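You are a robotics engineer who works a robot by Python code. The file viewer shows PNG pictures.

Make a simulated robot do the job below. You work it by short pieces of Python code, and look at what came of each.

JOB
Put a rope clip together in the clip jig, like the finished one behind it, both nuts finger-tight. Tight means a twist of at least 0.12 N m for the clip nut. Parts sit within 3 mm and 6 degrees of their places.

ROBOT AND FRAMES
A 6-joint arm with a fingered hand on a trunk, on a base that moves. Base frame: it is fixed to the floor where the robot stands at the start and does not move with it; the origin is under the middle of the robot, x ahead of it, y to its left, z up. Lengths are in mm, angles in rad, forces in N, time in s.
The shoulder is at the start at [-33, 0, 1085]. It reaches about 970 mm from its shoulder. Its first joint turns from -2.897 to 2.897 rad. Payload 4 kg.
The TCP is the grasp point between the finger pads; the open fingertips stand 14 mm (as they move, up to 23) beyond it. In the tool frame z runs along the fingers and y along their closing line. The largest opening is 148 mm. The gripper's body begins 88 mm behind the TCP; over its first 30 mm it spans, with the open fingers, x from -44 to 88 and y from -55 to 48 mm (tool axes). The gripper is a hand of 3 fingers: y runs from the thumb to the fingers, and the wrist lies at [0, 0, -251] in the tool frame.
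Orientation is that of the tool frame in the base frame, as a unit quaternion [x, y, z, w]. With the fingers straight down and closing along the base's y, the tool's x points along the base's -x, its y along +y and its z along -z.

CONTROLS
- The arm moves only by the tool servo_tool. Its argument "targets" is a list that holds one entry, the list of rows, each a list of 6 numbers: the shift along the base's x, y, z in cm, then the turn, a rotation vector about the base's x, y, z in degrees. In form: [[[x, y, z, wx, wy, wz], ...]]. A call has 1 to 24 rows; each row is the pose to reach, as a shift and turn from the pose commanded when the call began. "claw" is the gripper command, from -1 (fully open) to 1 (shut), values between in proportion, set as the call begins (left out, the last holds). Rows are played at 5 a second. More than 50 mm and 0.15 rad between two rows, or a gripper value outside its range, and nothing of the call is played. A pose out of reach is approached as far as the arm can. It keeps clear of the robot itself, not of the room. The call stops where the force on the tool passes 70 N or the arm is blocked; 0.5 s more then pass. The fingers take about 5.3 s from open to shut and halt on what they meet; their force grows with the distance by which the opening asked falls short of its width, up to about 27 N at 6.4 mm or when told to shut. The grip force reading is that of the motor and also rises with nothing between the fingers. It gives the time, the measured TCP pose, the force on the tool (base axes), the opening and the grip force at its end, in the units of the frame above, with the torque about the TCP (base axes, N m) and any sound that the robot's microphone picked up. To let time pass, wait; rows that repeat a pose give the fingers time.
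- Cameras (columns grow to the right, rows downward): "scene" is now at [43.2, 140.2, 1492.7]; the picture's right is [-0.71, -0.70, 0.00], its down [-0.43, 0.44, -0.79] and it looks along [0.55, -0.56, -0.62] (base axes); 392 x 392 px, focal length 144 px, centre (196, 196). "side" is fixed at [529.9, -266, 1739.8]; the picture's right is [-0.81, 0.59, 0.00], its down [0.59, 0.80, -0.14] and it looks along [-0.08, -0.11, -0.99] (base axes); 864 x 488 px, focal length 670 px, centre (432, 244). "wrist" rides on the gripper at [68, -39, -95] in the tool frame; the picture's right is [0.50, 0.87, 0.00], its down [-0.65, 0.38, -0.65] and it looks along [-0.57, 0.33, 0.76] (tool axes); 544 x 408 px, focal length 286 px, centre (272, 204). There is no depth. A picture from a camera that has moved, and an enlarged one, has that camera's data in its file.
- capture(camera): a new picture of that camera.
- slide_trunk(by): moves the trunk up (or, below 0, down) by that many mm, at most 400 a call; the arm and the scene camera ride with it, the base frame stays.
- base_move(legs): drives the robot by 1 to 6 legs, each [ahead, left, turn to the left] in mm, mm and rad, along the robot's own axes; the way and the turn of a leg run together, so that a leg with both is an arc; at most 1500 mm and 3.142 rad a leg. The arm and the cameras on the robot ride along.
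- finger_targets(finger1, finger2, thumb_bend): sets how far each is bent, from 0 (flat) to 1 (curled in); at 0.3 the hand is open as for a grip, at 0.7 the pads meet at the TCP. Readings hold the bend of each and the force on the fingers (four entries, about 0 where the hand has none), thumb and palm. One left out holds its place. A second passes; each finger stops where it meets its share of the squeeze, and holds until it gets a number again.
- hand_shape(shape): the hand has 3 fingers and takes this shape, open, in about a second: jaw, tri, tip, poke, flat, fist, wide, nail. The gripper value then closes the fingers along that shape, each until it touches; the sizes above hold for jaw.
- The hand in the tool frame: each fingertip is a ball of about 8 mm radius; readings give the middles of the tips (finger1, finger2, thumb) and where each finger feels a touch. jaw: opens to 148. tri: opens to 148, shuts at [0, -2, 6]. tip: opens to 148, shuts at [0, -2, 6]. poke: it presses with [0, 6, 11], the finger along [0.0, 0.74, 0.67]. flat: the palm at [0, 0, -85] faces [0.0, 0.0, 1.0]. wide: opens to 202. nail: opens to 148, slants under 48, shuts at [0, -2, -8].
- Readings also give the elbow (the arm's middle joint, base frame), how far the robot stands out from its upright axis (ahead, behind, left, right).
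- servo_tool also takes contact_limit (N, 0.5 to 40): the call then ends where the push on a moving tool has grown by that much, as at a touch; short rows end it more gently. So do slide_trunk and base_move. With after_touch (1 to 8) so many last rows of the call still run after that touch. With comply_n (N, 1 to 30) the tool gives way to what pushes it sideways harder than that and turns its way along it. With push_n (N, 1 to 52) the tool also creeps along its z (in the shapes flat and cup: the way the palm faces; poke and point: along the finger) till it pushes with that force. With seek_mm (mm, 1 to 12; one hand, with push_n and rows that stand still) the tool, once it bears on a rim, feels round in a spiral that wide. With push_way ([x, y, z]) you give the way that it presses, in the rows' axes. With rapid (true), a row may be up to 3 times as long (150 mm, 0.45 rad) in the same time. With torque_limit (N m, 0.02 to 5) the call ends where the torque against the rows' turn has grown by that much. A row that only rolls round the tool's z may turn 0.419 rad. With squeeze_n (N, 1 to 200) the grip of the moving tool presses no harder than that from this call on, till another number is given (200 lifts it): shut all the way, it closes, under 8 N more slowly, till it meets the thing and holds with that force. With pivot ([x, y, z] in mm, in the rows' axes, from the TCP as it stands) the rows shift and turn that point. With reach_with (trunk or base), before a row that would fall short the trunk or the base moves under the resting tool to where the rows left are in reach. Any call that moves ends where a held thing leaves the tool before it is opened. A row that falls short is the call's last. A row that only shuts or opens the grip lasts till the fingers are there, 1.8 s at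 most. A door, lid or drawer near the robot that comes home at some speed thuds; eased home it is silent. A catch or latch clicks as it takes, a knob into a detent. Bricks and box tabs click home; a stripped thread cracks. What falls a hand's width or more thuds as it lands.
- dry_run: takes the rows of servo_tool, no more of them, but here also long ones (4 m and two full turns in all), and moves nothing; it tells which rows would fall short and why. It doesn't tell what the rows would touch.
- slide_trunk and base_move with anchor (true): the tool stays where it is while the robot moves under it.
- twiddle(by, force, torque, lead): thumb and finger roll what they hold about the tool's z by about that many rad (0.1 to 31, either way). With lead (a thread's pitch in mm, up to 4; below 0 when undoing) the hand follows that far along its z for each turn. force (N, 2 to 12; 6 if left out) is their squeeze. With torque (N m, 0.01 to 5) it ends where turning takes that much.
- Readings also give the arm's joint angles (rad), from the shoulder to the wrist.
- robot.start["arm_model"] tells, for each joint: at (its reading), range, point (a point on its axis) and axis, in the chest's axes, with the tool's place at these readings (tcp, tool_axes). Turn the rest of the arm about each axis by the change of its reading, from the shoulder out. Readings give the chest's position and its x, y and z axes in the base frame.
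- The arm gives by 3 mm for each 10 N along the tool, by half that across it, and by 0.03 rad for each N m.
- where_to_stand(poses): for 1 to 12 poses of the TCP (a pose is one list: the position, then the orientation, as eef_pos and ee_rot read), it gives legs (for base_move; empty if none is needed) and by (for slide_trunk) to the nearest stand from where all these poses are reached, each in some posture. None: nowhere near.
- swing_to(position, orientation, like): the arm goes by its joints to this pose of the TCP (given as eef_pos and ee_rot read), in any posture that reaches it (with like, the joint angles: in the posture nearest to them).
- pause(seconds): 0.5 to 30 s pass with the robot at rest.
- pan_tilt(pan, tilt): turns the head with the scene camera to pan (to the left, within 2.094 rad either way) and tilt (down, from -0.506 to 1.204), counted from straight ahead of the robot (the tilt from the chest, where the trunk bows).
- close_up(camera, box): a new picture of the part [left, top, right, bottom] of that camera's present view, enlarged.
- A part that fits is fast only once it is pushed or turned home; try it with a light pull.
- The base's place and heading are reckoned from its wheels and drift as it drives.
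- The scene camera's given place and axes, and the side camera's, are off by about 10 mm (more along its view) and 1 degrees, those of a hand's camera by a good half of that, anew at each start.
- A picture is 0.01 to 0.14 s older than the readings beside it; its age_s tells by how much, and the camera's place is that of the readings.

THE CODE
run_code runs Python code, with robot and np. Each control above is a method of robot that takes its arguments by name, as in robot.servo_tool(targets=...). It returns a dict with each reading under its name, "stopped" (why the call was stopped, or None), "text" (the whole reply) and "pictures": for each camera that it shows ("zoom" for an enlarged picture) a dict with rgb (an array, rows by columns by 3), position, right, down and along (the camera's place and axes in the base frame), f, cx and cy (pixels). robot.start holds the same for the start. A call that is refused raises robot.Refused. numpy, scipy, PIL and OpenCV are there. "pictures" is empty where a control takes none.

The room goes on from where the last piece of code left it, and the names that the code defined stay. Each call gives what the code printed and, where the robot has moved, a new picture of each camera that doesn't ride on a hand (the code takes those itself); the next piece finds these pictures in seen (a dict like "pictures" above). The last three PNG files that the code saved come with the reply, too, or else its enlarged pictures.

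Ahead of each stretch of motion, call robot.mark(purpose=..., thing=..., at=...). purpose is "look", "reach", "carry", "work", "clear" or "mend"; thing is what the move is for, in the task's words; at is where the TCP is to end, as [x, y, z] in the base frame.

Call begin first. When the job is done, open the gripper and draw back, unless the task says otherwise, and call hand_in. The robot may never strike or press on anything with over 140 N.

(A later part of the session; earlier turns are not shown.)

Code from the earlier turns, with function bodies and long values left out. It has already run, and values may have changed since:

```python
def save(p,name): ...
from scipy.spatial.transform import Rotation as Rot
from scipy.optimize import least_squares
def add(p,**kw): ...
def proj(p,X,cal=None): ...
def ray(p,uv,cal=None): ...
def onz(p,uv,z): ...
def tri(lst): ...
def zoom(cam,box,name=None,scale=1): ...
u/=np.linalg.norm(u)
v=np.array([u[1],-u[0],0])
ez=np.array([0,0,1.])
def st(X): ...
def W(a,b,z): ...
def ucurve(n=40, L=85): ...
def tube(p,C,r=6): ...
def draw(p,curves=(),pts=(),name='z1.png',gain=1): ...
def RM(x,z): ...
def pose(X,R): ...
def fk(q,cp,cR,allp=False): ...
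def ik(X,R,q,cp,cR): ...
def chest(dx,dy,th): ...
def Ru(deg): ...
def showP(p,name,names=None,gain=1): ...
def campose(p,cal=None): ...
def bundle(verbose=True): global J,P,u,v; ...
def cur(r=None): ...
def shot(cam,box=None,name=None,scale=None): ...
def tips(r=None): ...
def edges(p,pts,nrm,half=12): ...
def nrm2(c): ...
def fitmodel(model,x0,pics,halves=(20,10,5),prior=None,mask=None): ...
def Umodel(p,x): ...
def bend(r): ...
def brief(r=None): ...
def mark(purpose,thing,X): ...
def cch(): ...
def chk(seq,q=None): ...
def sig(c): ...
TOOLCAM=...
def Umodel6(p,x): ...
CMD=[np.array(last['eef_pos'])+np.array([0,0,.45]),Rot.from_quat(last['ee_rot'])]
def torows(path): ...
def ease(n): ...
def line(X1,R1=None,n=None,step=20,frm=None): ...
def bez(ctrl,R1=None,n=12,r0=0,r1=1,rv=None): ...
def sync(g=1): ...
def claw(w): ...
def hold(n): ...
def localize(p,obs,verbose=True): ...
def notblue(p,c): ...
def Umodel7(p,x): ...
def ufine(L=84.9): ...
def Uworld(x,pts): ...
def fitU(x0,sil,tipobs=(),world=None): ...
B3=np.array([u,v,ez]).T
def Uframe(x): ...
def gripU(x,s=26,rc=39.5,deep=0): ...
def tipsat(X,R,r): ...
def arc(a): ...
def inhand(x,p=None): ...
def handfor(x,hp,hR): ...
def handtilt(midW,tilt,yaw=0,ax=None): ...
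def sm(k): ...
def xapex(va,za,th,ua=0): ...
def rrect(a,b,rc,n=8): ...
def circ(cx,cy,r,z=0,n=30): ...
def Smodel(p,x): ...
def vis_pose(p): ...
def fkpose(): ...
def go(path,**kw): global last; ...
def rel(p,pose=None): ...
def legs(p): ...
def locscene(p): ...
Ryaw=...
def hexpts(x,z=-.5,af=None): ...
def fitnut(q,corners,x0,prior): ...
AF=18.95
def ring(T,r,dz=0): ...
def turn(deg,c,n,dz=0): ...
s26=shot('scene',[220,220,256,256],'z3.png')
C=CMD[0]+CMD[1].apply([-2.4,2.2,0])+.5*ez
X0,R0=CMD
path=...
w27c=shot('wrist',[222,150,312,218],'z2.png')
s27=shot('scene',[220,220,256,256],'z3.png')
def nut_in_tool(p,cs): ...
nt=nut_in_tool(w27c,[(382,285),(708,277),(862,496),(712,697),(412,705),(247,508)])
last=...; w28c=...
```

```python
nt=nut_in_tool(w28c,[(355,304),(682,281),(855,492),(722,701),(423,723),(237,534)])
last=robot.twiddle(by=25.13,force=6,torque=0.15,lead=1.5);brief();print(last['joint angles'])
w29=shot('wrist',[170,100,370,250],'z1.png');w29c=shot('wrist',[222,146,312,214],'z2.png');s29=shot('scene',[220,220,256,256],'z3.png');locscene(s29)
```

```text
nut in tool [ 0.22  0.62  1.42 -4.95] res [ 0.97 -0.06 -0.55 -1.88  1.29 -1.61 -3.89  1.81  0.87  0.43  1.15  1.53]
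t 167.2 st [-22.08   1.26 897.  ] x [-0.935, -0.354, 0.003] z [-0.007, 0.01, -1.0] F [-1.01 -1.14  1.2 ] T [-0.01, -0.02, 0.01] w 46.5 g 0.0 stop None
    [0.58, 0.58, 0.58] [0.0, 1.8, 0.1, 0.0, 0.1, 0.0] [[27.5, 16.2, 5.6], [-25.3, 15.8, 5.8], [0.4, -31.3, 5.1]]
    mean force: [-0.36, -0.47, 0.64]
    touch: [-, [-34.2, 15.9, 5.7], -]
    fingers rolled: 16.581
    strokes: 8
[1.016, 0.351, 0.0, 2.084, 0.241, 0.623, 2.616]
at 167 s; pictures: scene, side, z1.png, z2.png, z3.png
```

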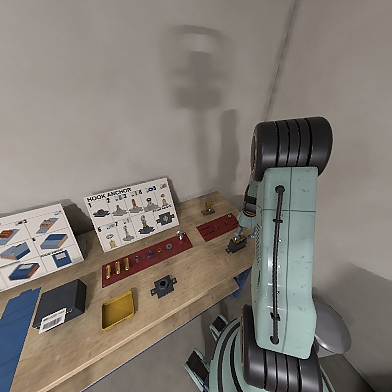

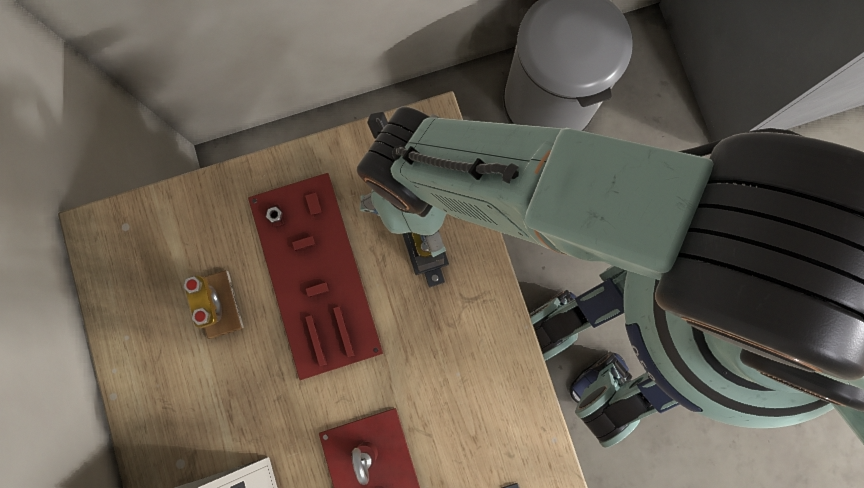

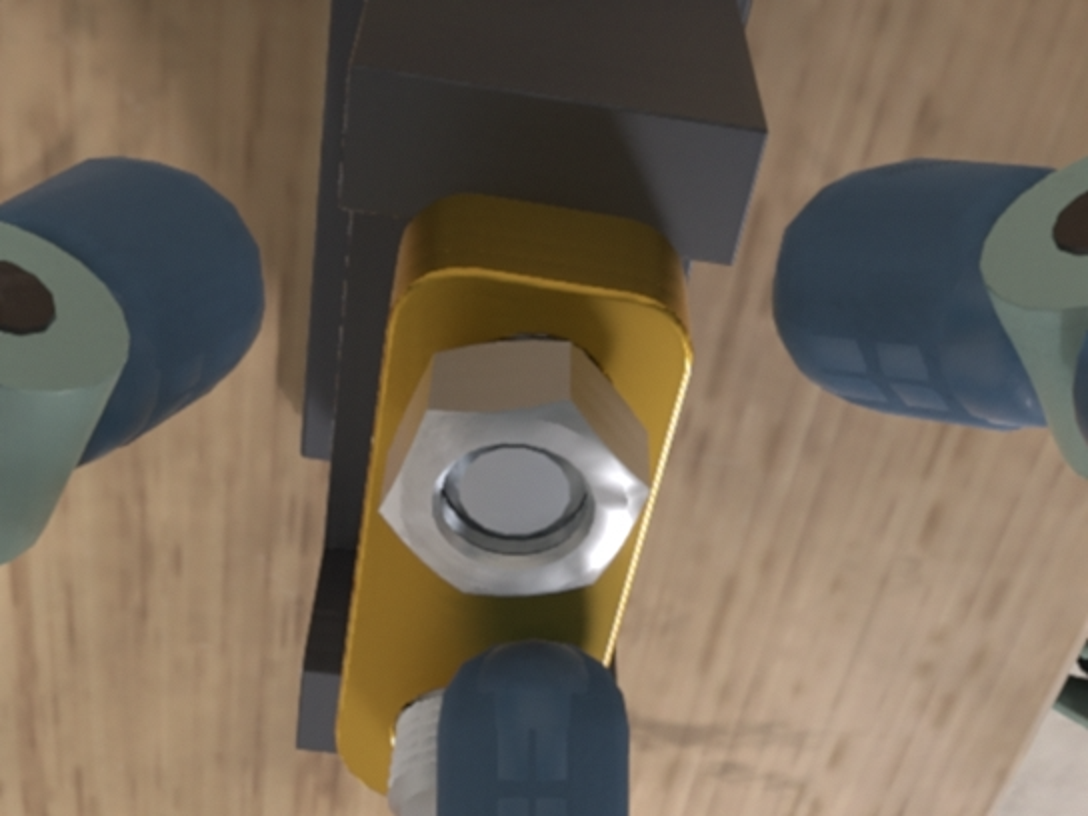

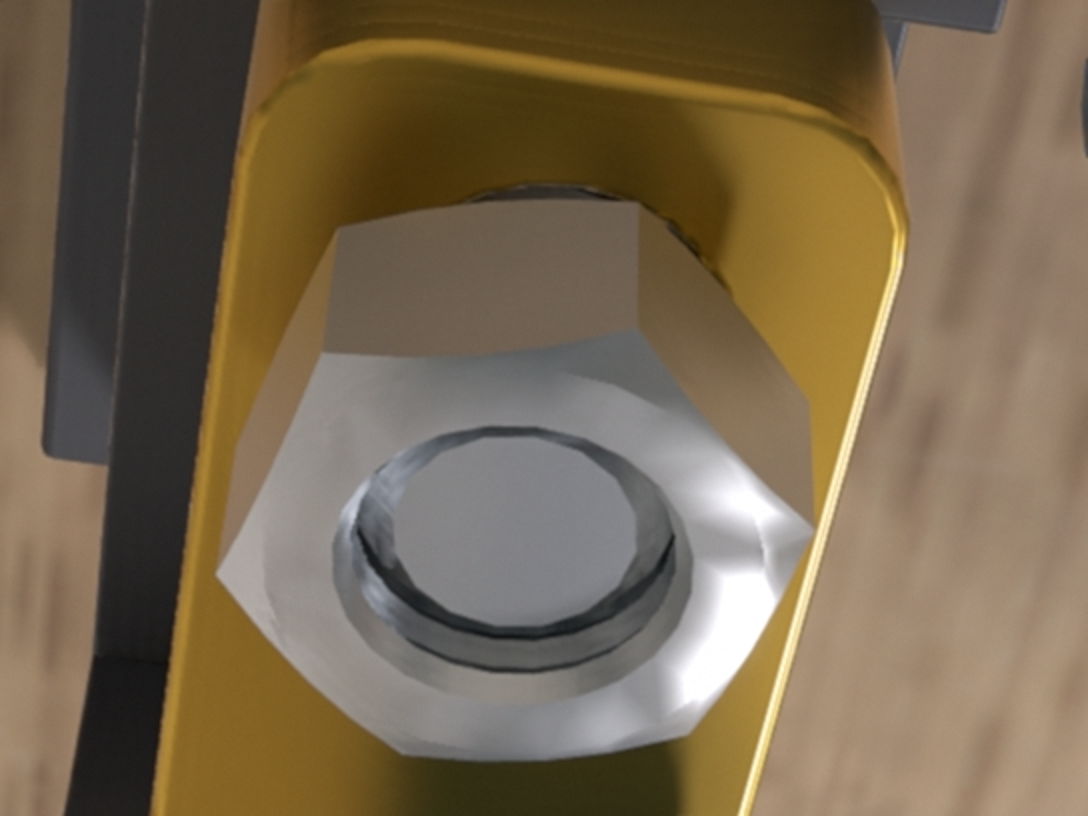

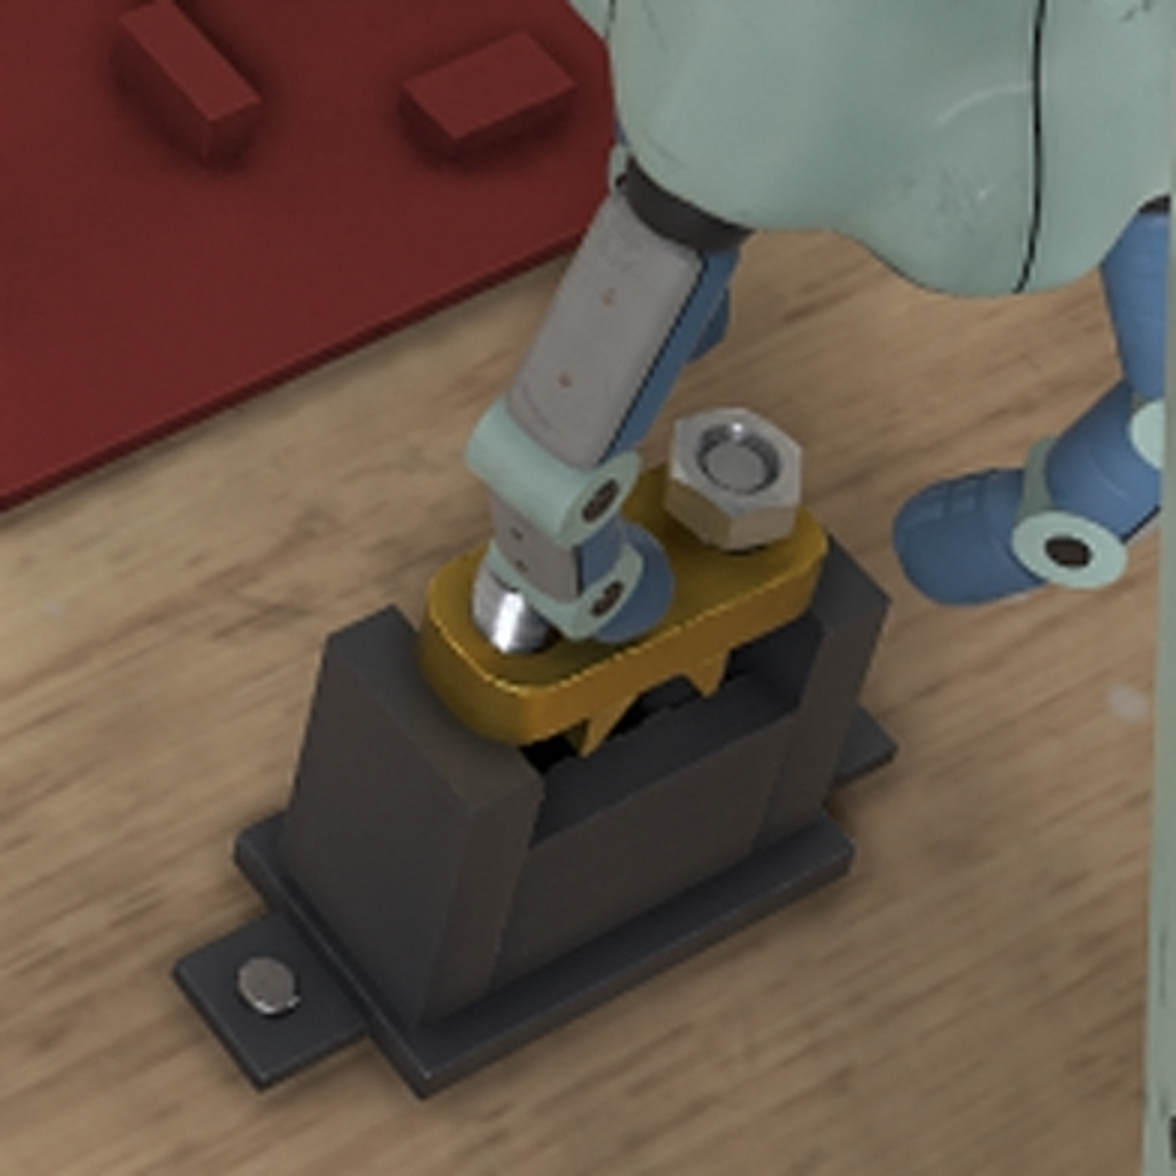

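```python
print(last['text'][-400:])
nt=nut_in_tool(w29c,[(322,352),(640,331),(816,535),(684,735),(401,753),(217,573)])
print('scene',[st(onz(s29,(738,457),z)) for z in (892,893,894)])
localize(w29,[(w29,k,uv) for k,uv in dict(Ron=(767,131),Rin=(733,265),Rof=(350,66),Lof=(297,748),Lif=(302,670)).items()])
print(st(vis_pose(w29)[0]),st(fkpose()[0]),st(cur()[0]),st(vis_pose(w29)[0]+vis_pose(w29)[1].apply(nt[:3])),st(tri([(w29c,(512,558)),(s29,(738,457))])))
print(B3.T@vis_pose(w29)[1].apply([0,0,1]),B3.T@fkpose()[1].apply([0,0,1]))
```

```text
16, 0.351, 0.0, 2.084, 0.241, 0.623, 2.616]
elbow: [363.5, -196.5, 1405.9]
trunk travel left (down, up): [-237.0, 80.0]
robot x, y, heading: [257.9, -55.2, -0.003]
stands out: [264.0, 298.0, 362.0, 465.0]
chest position: [192.6, -55.4, 1088.9]
chest axes: [[0.9867, -0.0045, -0.1623], [0.0046, 1.0, 0.0001], [0.1623, -0.0008, 0.9867]]
head pan, tilt: [-0.792, 0.667]
fingers rolled: 16.581
strokes: 8
nut in tool [-2.62  0.84  5.13 -5.25] res [ 5.86  0.4   0.77 -3.84 -3.42 -4.84 -1.45  1.26 -2.39  4.33  0.13  3.18]
scene [array([-19.95,   0.93, 892.  ]), array([-19.24,   0.42, 893.  ]), array([-18.54,  -0.09, 894.  ])]
loc [ 1.37  0.15  2.83 -0.91  0.85  0.3 ] [-0.32  0.43 -1.62  0.13  1.21 -0.77 -0.72  0.54  1.69 -0.17]
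[-21.17   0.01 896.17] [-22.41  -0.4  896.65] [-22.08   1.26 897.  ] [-18.44   0.2  891.03] [-19.72   0.56 892.38]
[-0.    0.01 -1.  ] [-0.01  0.01 -1.  ]
at 167 s; pictures: none, as the robot has not moved
```

```python
def torows(path):
    X0,R0=CMD;rows=[];prev=np.zeros(3)
    for X,R in path:
        rv=(R*R0.inv()).as_rotvec();n=np.linalg.norm(rv)
        if n>1e-6:
            alt=rv*(1-2*np.pi/n)
            if np.linalg.norm(alt-prev)<np.linalg.norm(rv-prev): rv=alt
        prev=rv;rows.append([float(a) for a in list((X-X0)/10)+list(np.degrees(rv))])
    return rows
def go2(path,**kw):
    global last
    last=robot.servo_tool(targets=[torows(path)],**kw);CMD[:]=[np.array(path[-1][0]),path[-1][1]]
    if last['stopped']: sync(1)
    print('t',last['clock'],'err',B3.T@(np.array(last['eef_pos'])-path[-1][0]),'q7',last['joint angles'][6],'F',B3.T@np.array(last['ft_force']),'Tz',last['torque'][2],'w',last['gripper_width'],[last['finger forces'][i] for i in(0,1,4)],np.round([np.hypot(*t[:2]) for t in last['fingertips']],1),last['stopped'],last.get('sound',''))
    return last
def prof(n):
    w=np.minimum(np.minimum(np.arange(1,n+1),np.arange(n,0,-1))/2.4,1);return np.cumsum(w)/w.sum()
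def back(th0,th1,X1,lift=5,wait=0):
    n=int(np.ceil(abs(th1-th0)/23))+2;X0=CMD[0].copy();s=prof(n)
    up=np.minimum(np.minimum(np.arange(1,n+1)/1.6,np.arange(n-1,-1,-1)/2.5),1)
    return go2(hold(wait)+[(X0+(X1-X0)*a+lift*b*ez,Ryaw(th0+(th1-th0)*a)) for a,b in zip(s,up)],rapid=True,claw=claw(25))
def fwd(th0,th1,dz,tl=0.15,step=22):
    n=int(np.ceil(abs(th1-th0)/step))+2;X0=CMD[0].copy()
    return go2([(X0-dz*a*ez,Ryaw(th0+(th1-th0)*a)) for a in prof(n)],torque_limit=tl,**({'rapid':True} if step>8 else {}))
CMD[:]=[W(-22.0,.4,896.8),cur()[1]]
mark('work','first clip nut',W(-21.1,.2,891))
back(-249.3,56,W(-21.1,.2,895.2),wait=1)
wa=shot('wrist',[222,146,312,214],'z1.png')
go2(hold(1),claw=1,squeeze_n=8)
wb=shot('wrist',[222,146,312,214],'z2.png')
if min(last['finger forces'][i] for i in(0,1,4))>3:
    fwd(56,-220,1.75*276/360)
w30c=shot('wrist',[222,146,312,214],'z3.png')
```

```text
t 169.2 err [-2.    0.56  6.3 ] q7 3.007 F [-0.6  -0.22  0.6 ] Tz 0.0 w 24.6 [0.0, 0.0, 0.0] [20.6 18.7 21.1] None 
t 170.4 err [-1.77  0.59  6.1 ] q7 3.004 F [-0.16  0.47 -0.6 ] Tz -0.05 w 17.5 [6.1, 7.9, 7.5] [17.1 17.3 15.5] None 
t 173.9 err [-0.38  0.65  6.94] q7 -1.794 F [-0.63  0.32  1.7 ] Tz -0.04 w 16.5 [5.8, 6.5, 6.9] [15.5 15.6 14.7] None
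at 174 s; pictures: scene, side, z1.png, z2.png, z3.png
```

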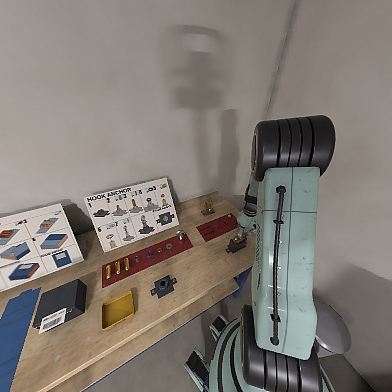

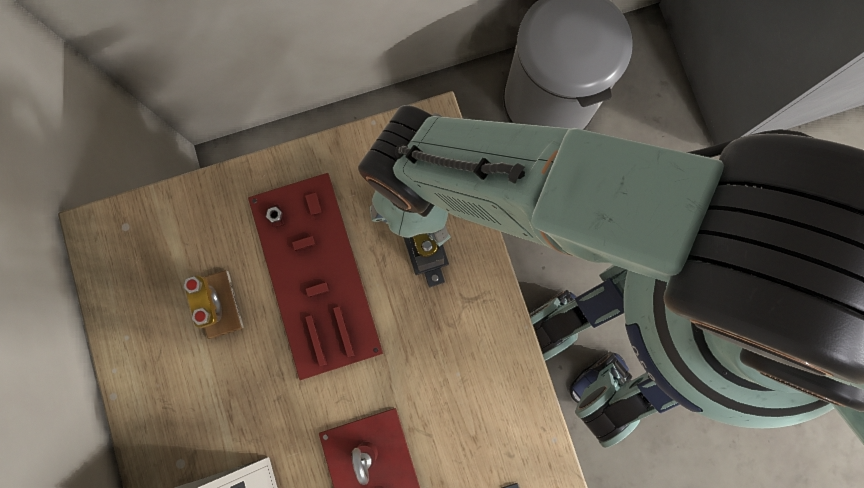

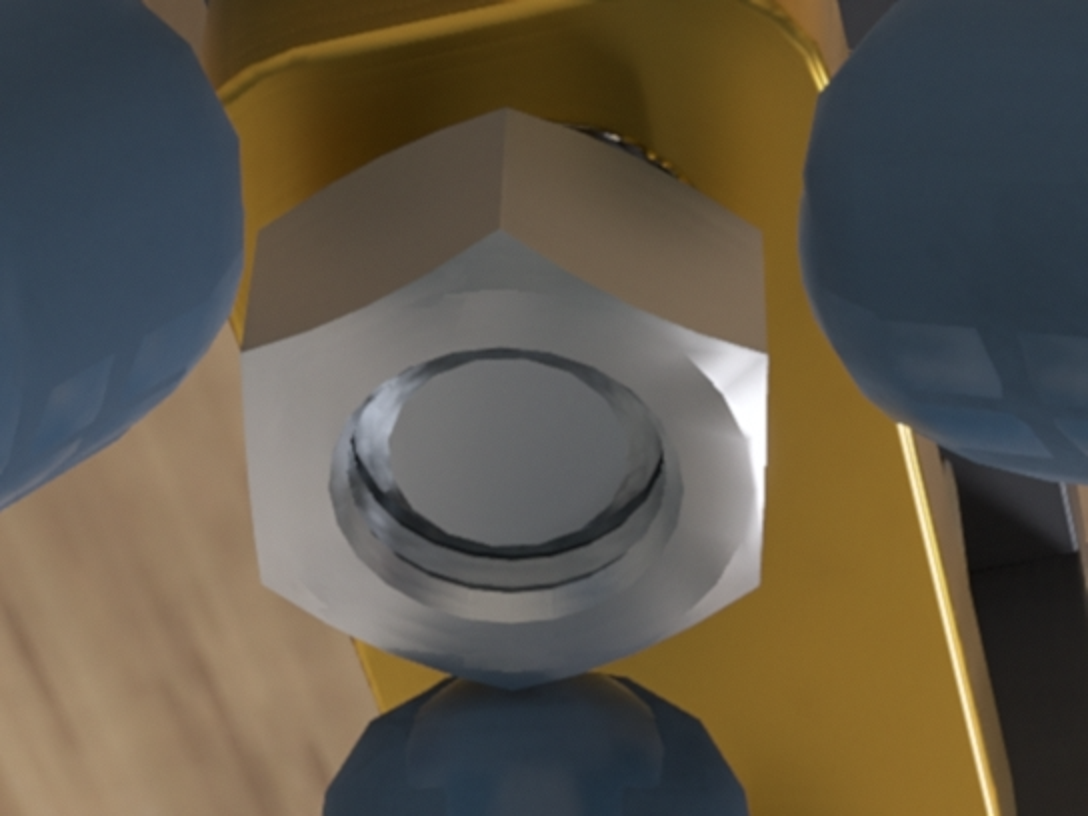

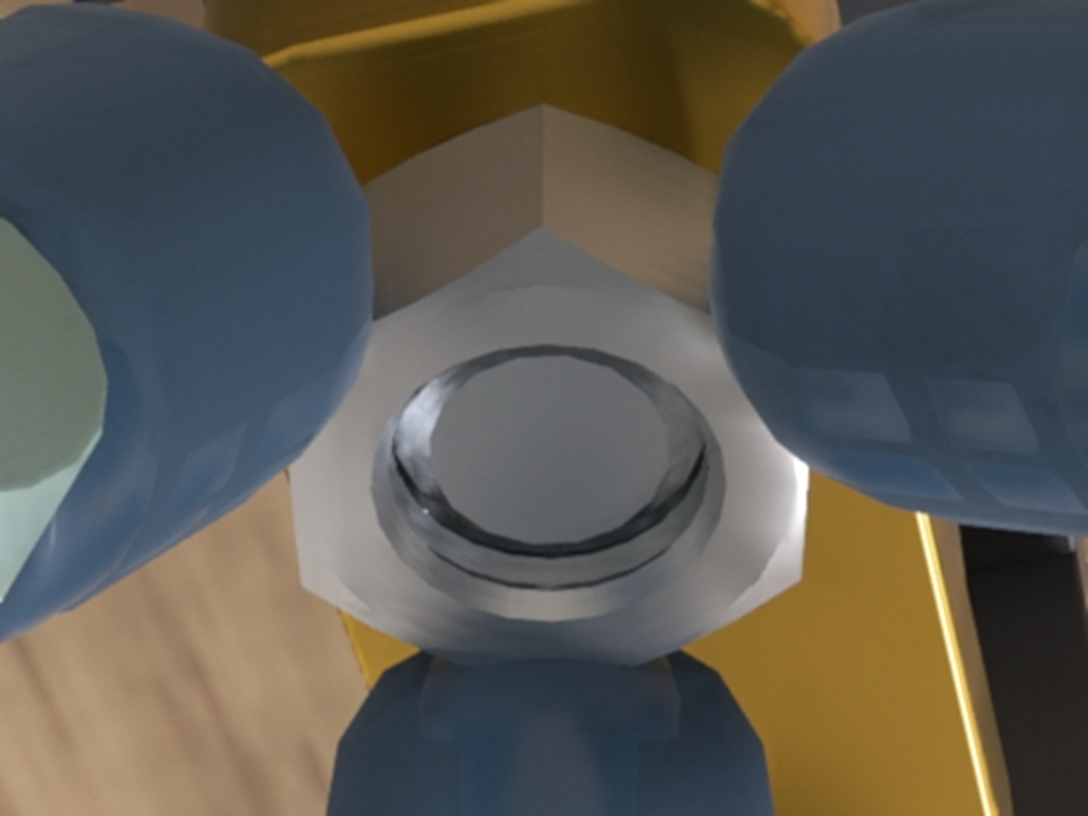

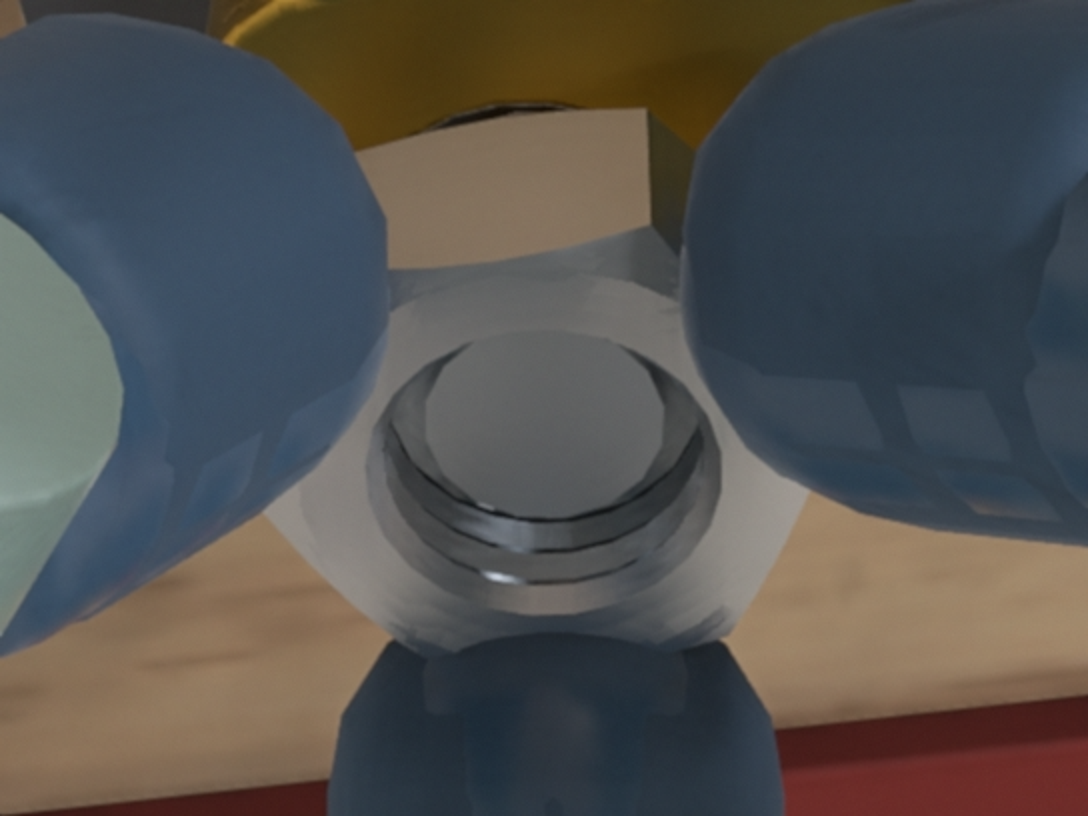

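```python
def thumb(R): d=R.apply([0,-1,0]);return np.degrees(np.arctan2(d@v,d@u))
def Q7(th): return -0.35+np.radians(th+60)
def centre_in_tool(p,left,right,rad):
    q=dict(TOOLCAM);q.update(f=p['f'],cx=p['cx'],cy=p['cy']);c,a=ray(q,left);_,b=ray(q,right)
    return c+(a+b)/2*(2*rad/np.linalg.norm(a-b))
for p,l,r_ in ((w27c,(367,510),(738,510)),(w28c,(357,522),(730,522)),(w29c,(332,558),(692,558)),(w30c,(365,468),(721,468))): print(centre_in_tool(p,l,r_,6.55))
print(st(cur()[0]),st(fkpose()[0]),thumb(cur()[1]),thumb(fkpose()[1]))
CMD[:]=[(cur()[0]+fkpose()[0])/2,cur()[1]]
th=thumb(CMD[1])-10
mark('mend','first clip nut',W(-21.1,.3,896.4))
X0,R0=CMD
go2(hold(1)+line(W(-21.1,.3,896.4),Ryaw(th),n=3),claw=claw(25))
wa=shot('wrist',[222,146,312,214],'z1.png')
```

```text
[0.26 0.87 2.4 ]
[0.17 0.56 1.62]
[-2.5   0.73  5.35]
[-0.5   0.87  8.57]
[-21.48   0.85 900.8 ] [-22.01  -0.18 901.2 ] -141.5455645658965 -141.5001318114345
t 175.5 err [-0.82 -0.14 -1.1 ] q7 -1.963 F [ 0.16 -0.47  2.7 ] Tz -0.04 w 24.4 [2.4, 0.0, 0.0] [18.9 20.4 20. ] None
at 176 s; pictures: scene, side, z1.png
```

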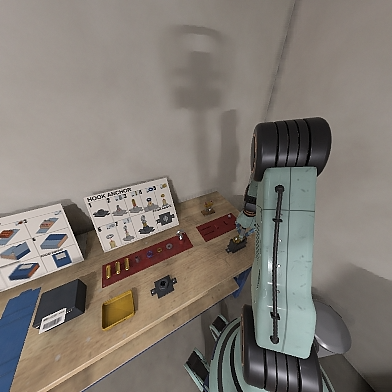

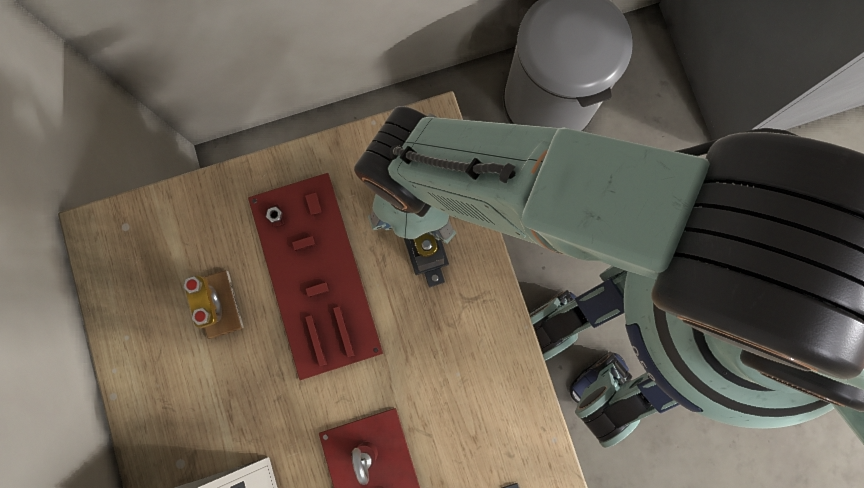

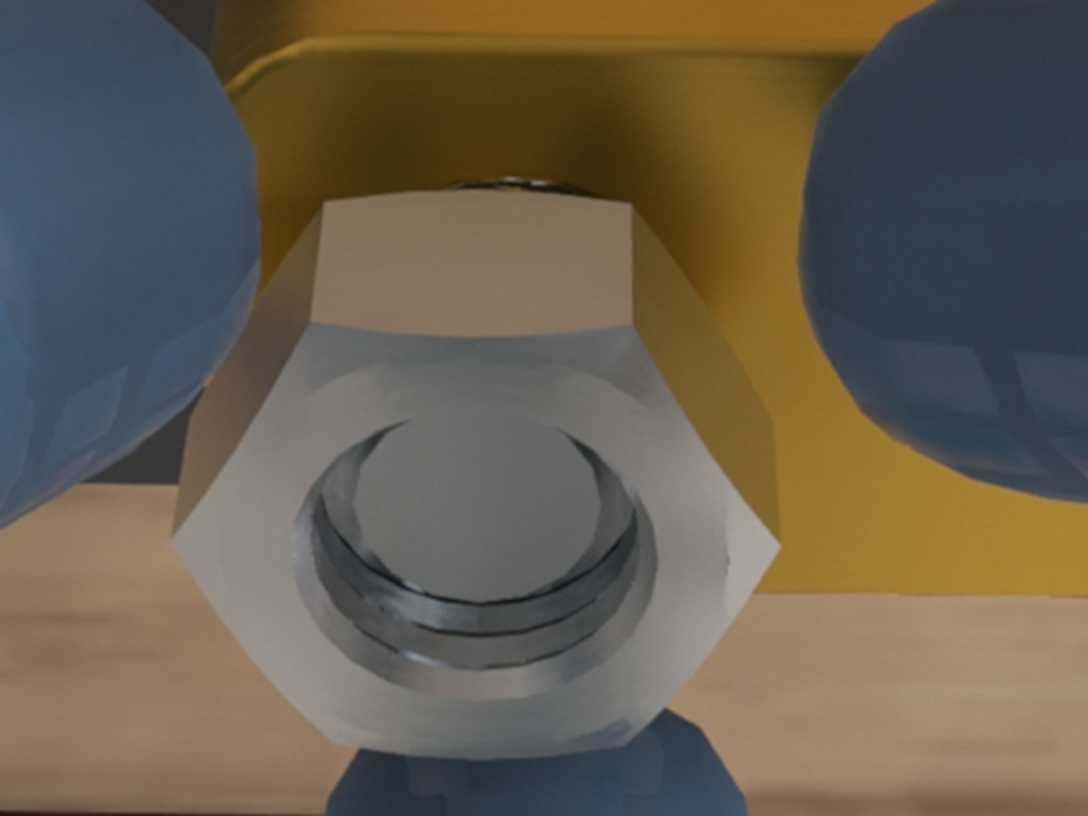

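```python
brief()
nt=nut_in_tool(wa,[(310,322),(633,324),(781,546),(626,745),(335,743),(171,541)])
w31=shot('wrist',[150,80,420,282],'z1.png');s31=shot('scene',[220,220,256,256],'z2.png');locscene(s31);d31=shot('side',[382,198,462,278],'z3.png')
```

```text
t 175.5 st [-21.92   0.16 895.3 ] x [0.474, -0.88, -0.001] z [0.002, 0.002, -1.0] F [ 0.16 -0.47  2.7 ] T [0.07, 0.03, -0.04] w 24.4 g 0.0 stop None
    [0.64, 0.63, 0.63] [2.4, 0.0, 0.0, 0.0, 0.0, 0.0] [[16.6, 9.0, 5.0], [-17.9, 9.7, 6.6], [0.0, -20.0, 6.1]]
    touch: [[15.7, 7.9, 15.1], -, -]
nut in tool [-1.55 -1.25  3.19  0.59] res [ 1.14  1.04  0.61  0.37  1.18 -1.17 -0.57 -1.75 -1.18 -0.49 -1.35  1.81]
at 176 s; pictures: z1.png, z2.png, z3.png
```

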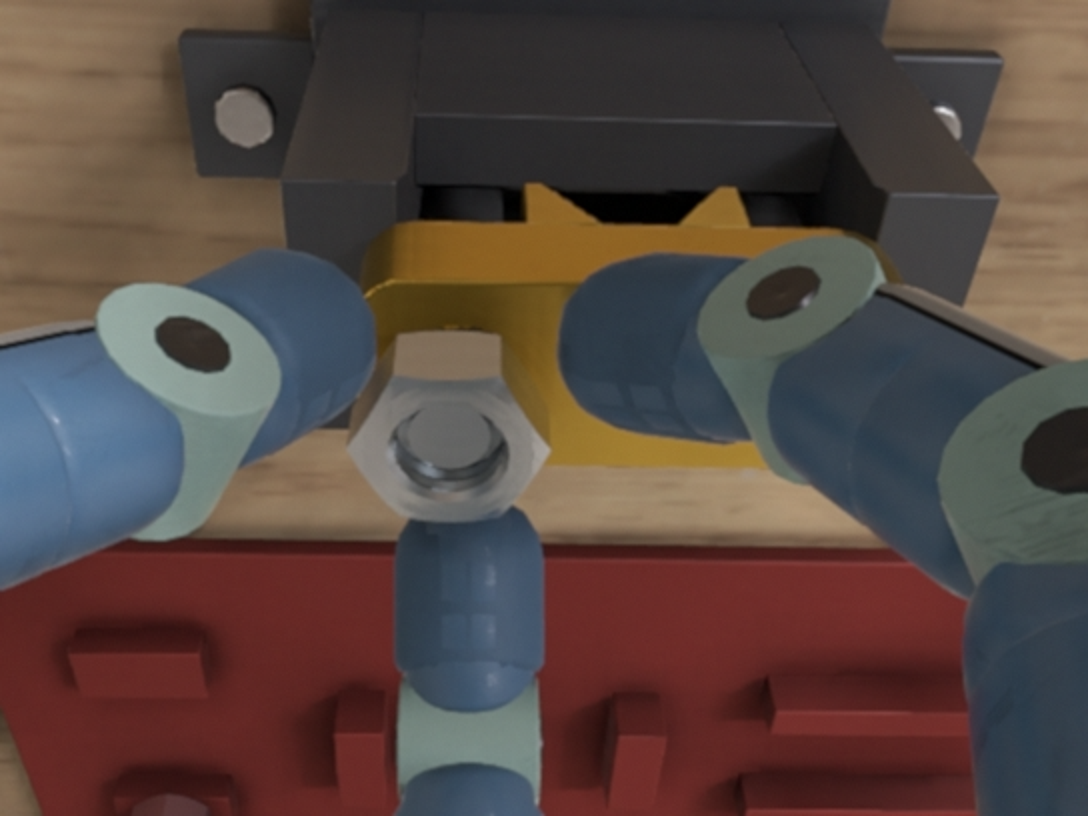

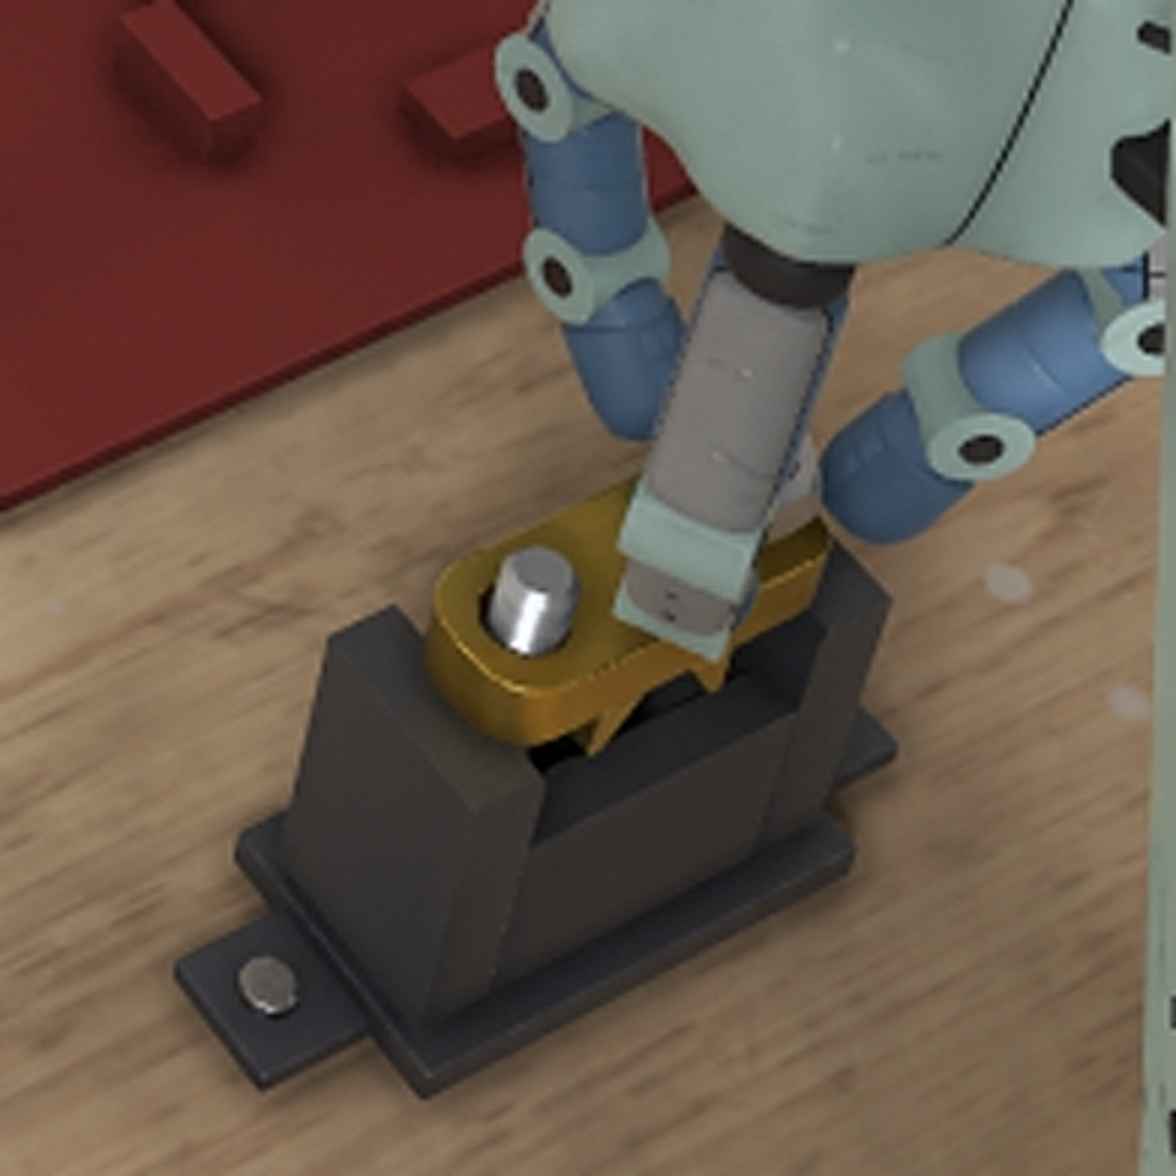

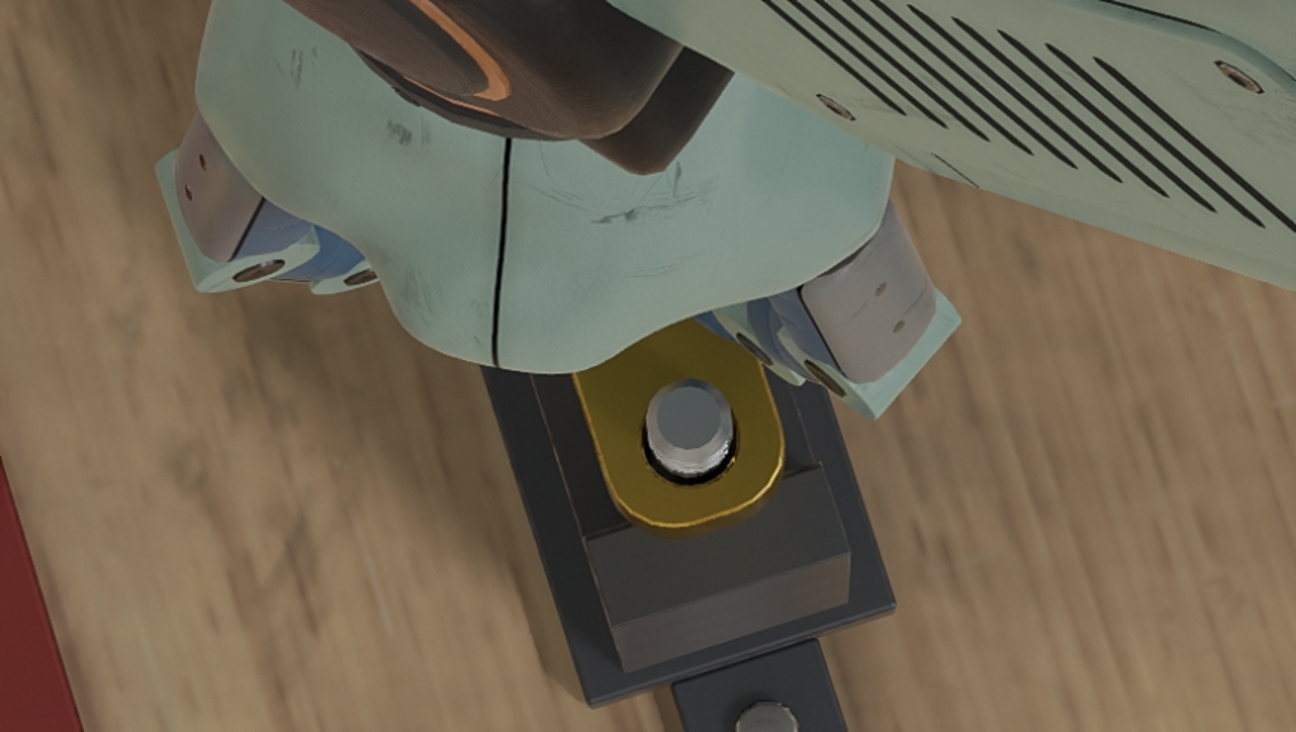

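```python
def ok(th): 
    good=(not last['stopped']) and abs(last['joint angles'][6]-Q7(th))<.08 and np.linalg.norm(np.array(last['eef_pos'])-CMD[0])<3.5
    if not good: print('NOT OK',last['joint angles'][6],Q7(th))
    return good
def gripped(): return min(last['finger forces'][i] for i in(0,1,4))>3
q=rel(w31);print('saddle width by height',[(z,round(float(np.linalg.norm(onz(q,(560,284),z)-onz(q,(560,465),z))),2)) for z in (877,878,879,880,881)],'post',[(z,round(float(np.linalg.norm(onz(q,(282,180),z)-onz(q,(999,197),z))),2)) for z in (863,864,865,866,867)])
mark('work','first clip nut',CMD[0])
go2([(CMD[0]+.7*ez,CMD[1])]*2,claw=1,squeeze_n=8)
if ok(th) and gripped():
    fwd(th,100,0.3)
    wa=shot('wrist',[222,146,312,214],'z1.png')
    if ok(100):
        back(100,-200,CMD[0]+.2*ez,lift=4,wait=1)
        wb=shot('wrist',[222,146,312,214],'z2.png');ok(-200)
```

```text
saddle width by height [(877, 25.68), (878, 25.45), (879, 25.22), (880, 24.99), (881, 24.77)] post [(863, 84.35), (864, 83.68), (865, 83.01), (866, 82.34), (867, 81.67)]
t 176.7 err [-1.14  0.17 -0.5 ] q7 -1.962 F [-0.19  0.38  0.8 ] Tz -0.03 w 15.3 [6.9, 6.9, 7.2] [15.8 16.  14.1] None 
t 178.7 err [-1.83 -2.86  0.3 ] q7 -0.049 F [0.06 0.51 1.1 ] Tz 0.0 w 15.9 [10.2, 5.3, 6.7] [19.9 10.3 13.7] stopped in row 8: the torque grew by the amount asked; the commanded pose is now the measured one 
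NOT OK -0.049 2.442526803190927
at 179 s; pictures: scene, side, z1.png
```

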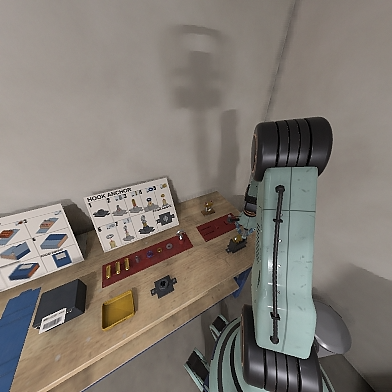

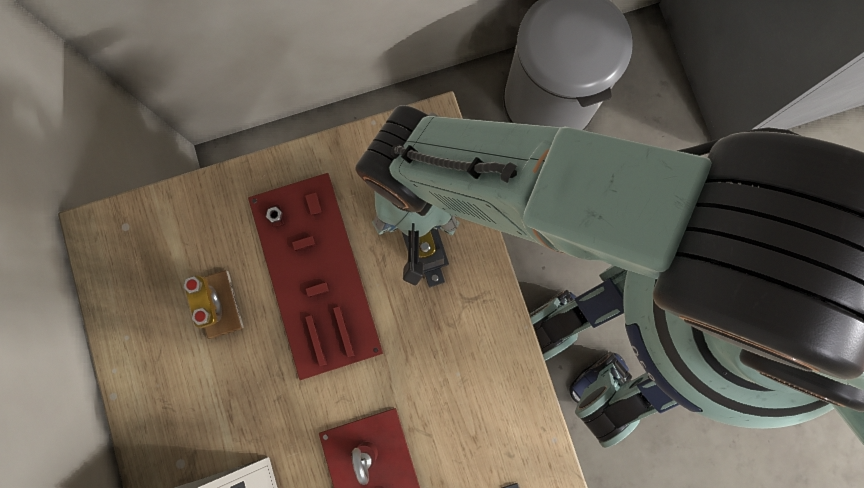

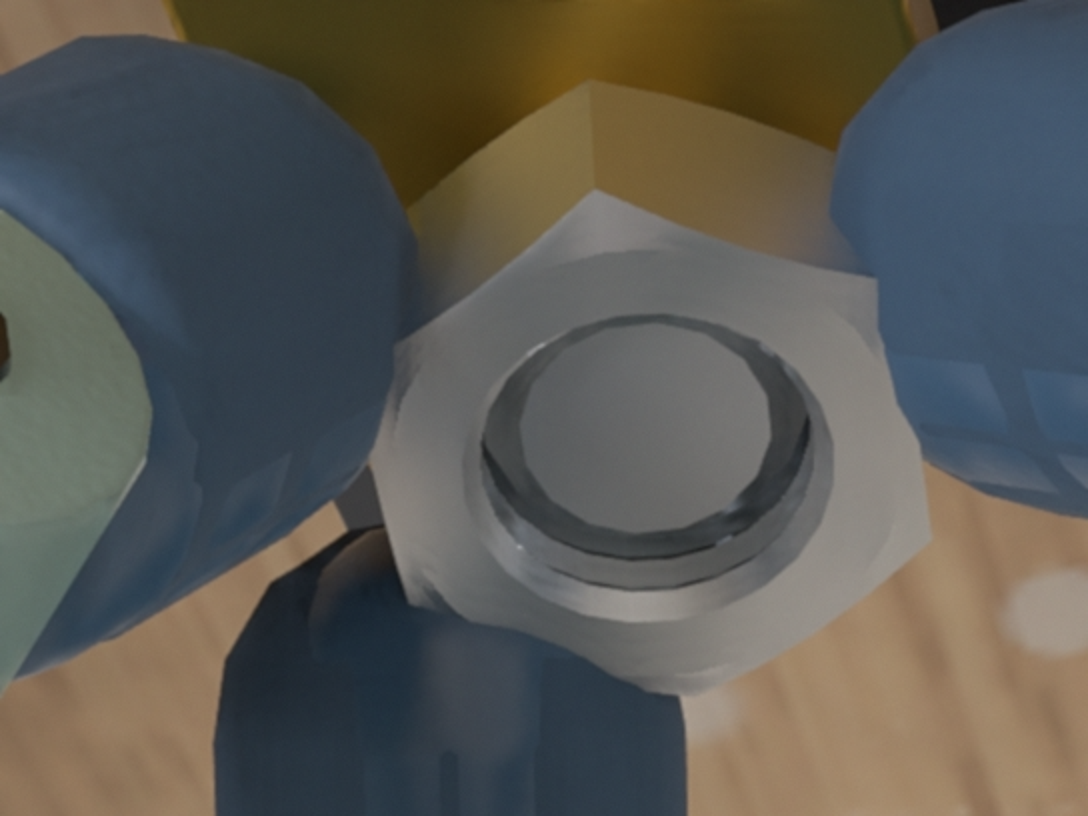

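```python
brief()
nt=nut_in_tool(wa,[(596,190),(878,281),(931,539),(692,695),(409,604),(394,347)])
CMD[0]=(cur()[0]+fkpose()[0])/2;th=thumb(CMD[1]);print(st(CMD[0]),th)
th1=(th+nt[3]+200)%60-200;print(th1)
mark('work','first clip nut',W(-21.2,.3,898.5))
back(th,th1,W(-21.2,.3,898.5),lift=3,wait=2);ok(th1)
wb=shot('wrist',[222,146,312,214],'z1.png');w32=shot('wrist',[150,80,420,282],'z2.png');s32=shot('scene',[220,220,256,256],'z3.png');locscene(s32)
```

```text
t 178.7 st [-22.93  -2.56 897.1 ] x [0.668, 0.744, -0.002] z [0.001, -0.003, -1.0] F [0.06 0.51 1.1 ] T [0.01, -0.03, 0.0] w 15.9 g 8.0 stop stopped in row 8: the torque grew by the amount asked; the commanded pose is now the measured one
    [0.63, 0.7, 0.66] [10.2, 5.3, 0.1, 0.1, 6.7, 0.1] [[15.6, 12.4, 6.8], [-9.7, 3.4, 3.4], [-0.5, -13.7, 4.5]]
    touch: [[13.0, 8.0, 6.6], [-5.1, 2.4, 2.9], [3.0, -8.4, 4.9]]
    stopped in row 8: the torque grew by the amount asked; the commanded pose is now the measured one
nut in tool [ 2.99  3.36  6.61 21.3 ] res [  8.32   4.11  18.22   9.16  -6.3   -4.3   -1.3  -17.88  11.52  -6.42 -30.76  13.19]
[-22.7   -2.52 896.94] -41.903556755180716
-140.60411304100666
t 181.5 err [0.57 1.22 0.1 ] q7 -1.763 F [-0.19  0.06  0.  ] Tz -0.02 w 26.2 [0.0, 0.0, 0.0] [20.5 20.7 20.2] None
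at 181 s; pictures: scene, side, z1.png, z2.png, z3.png
```

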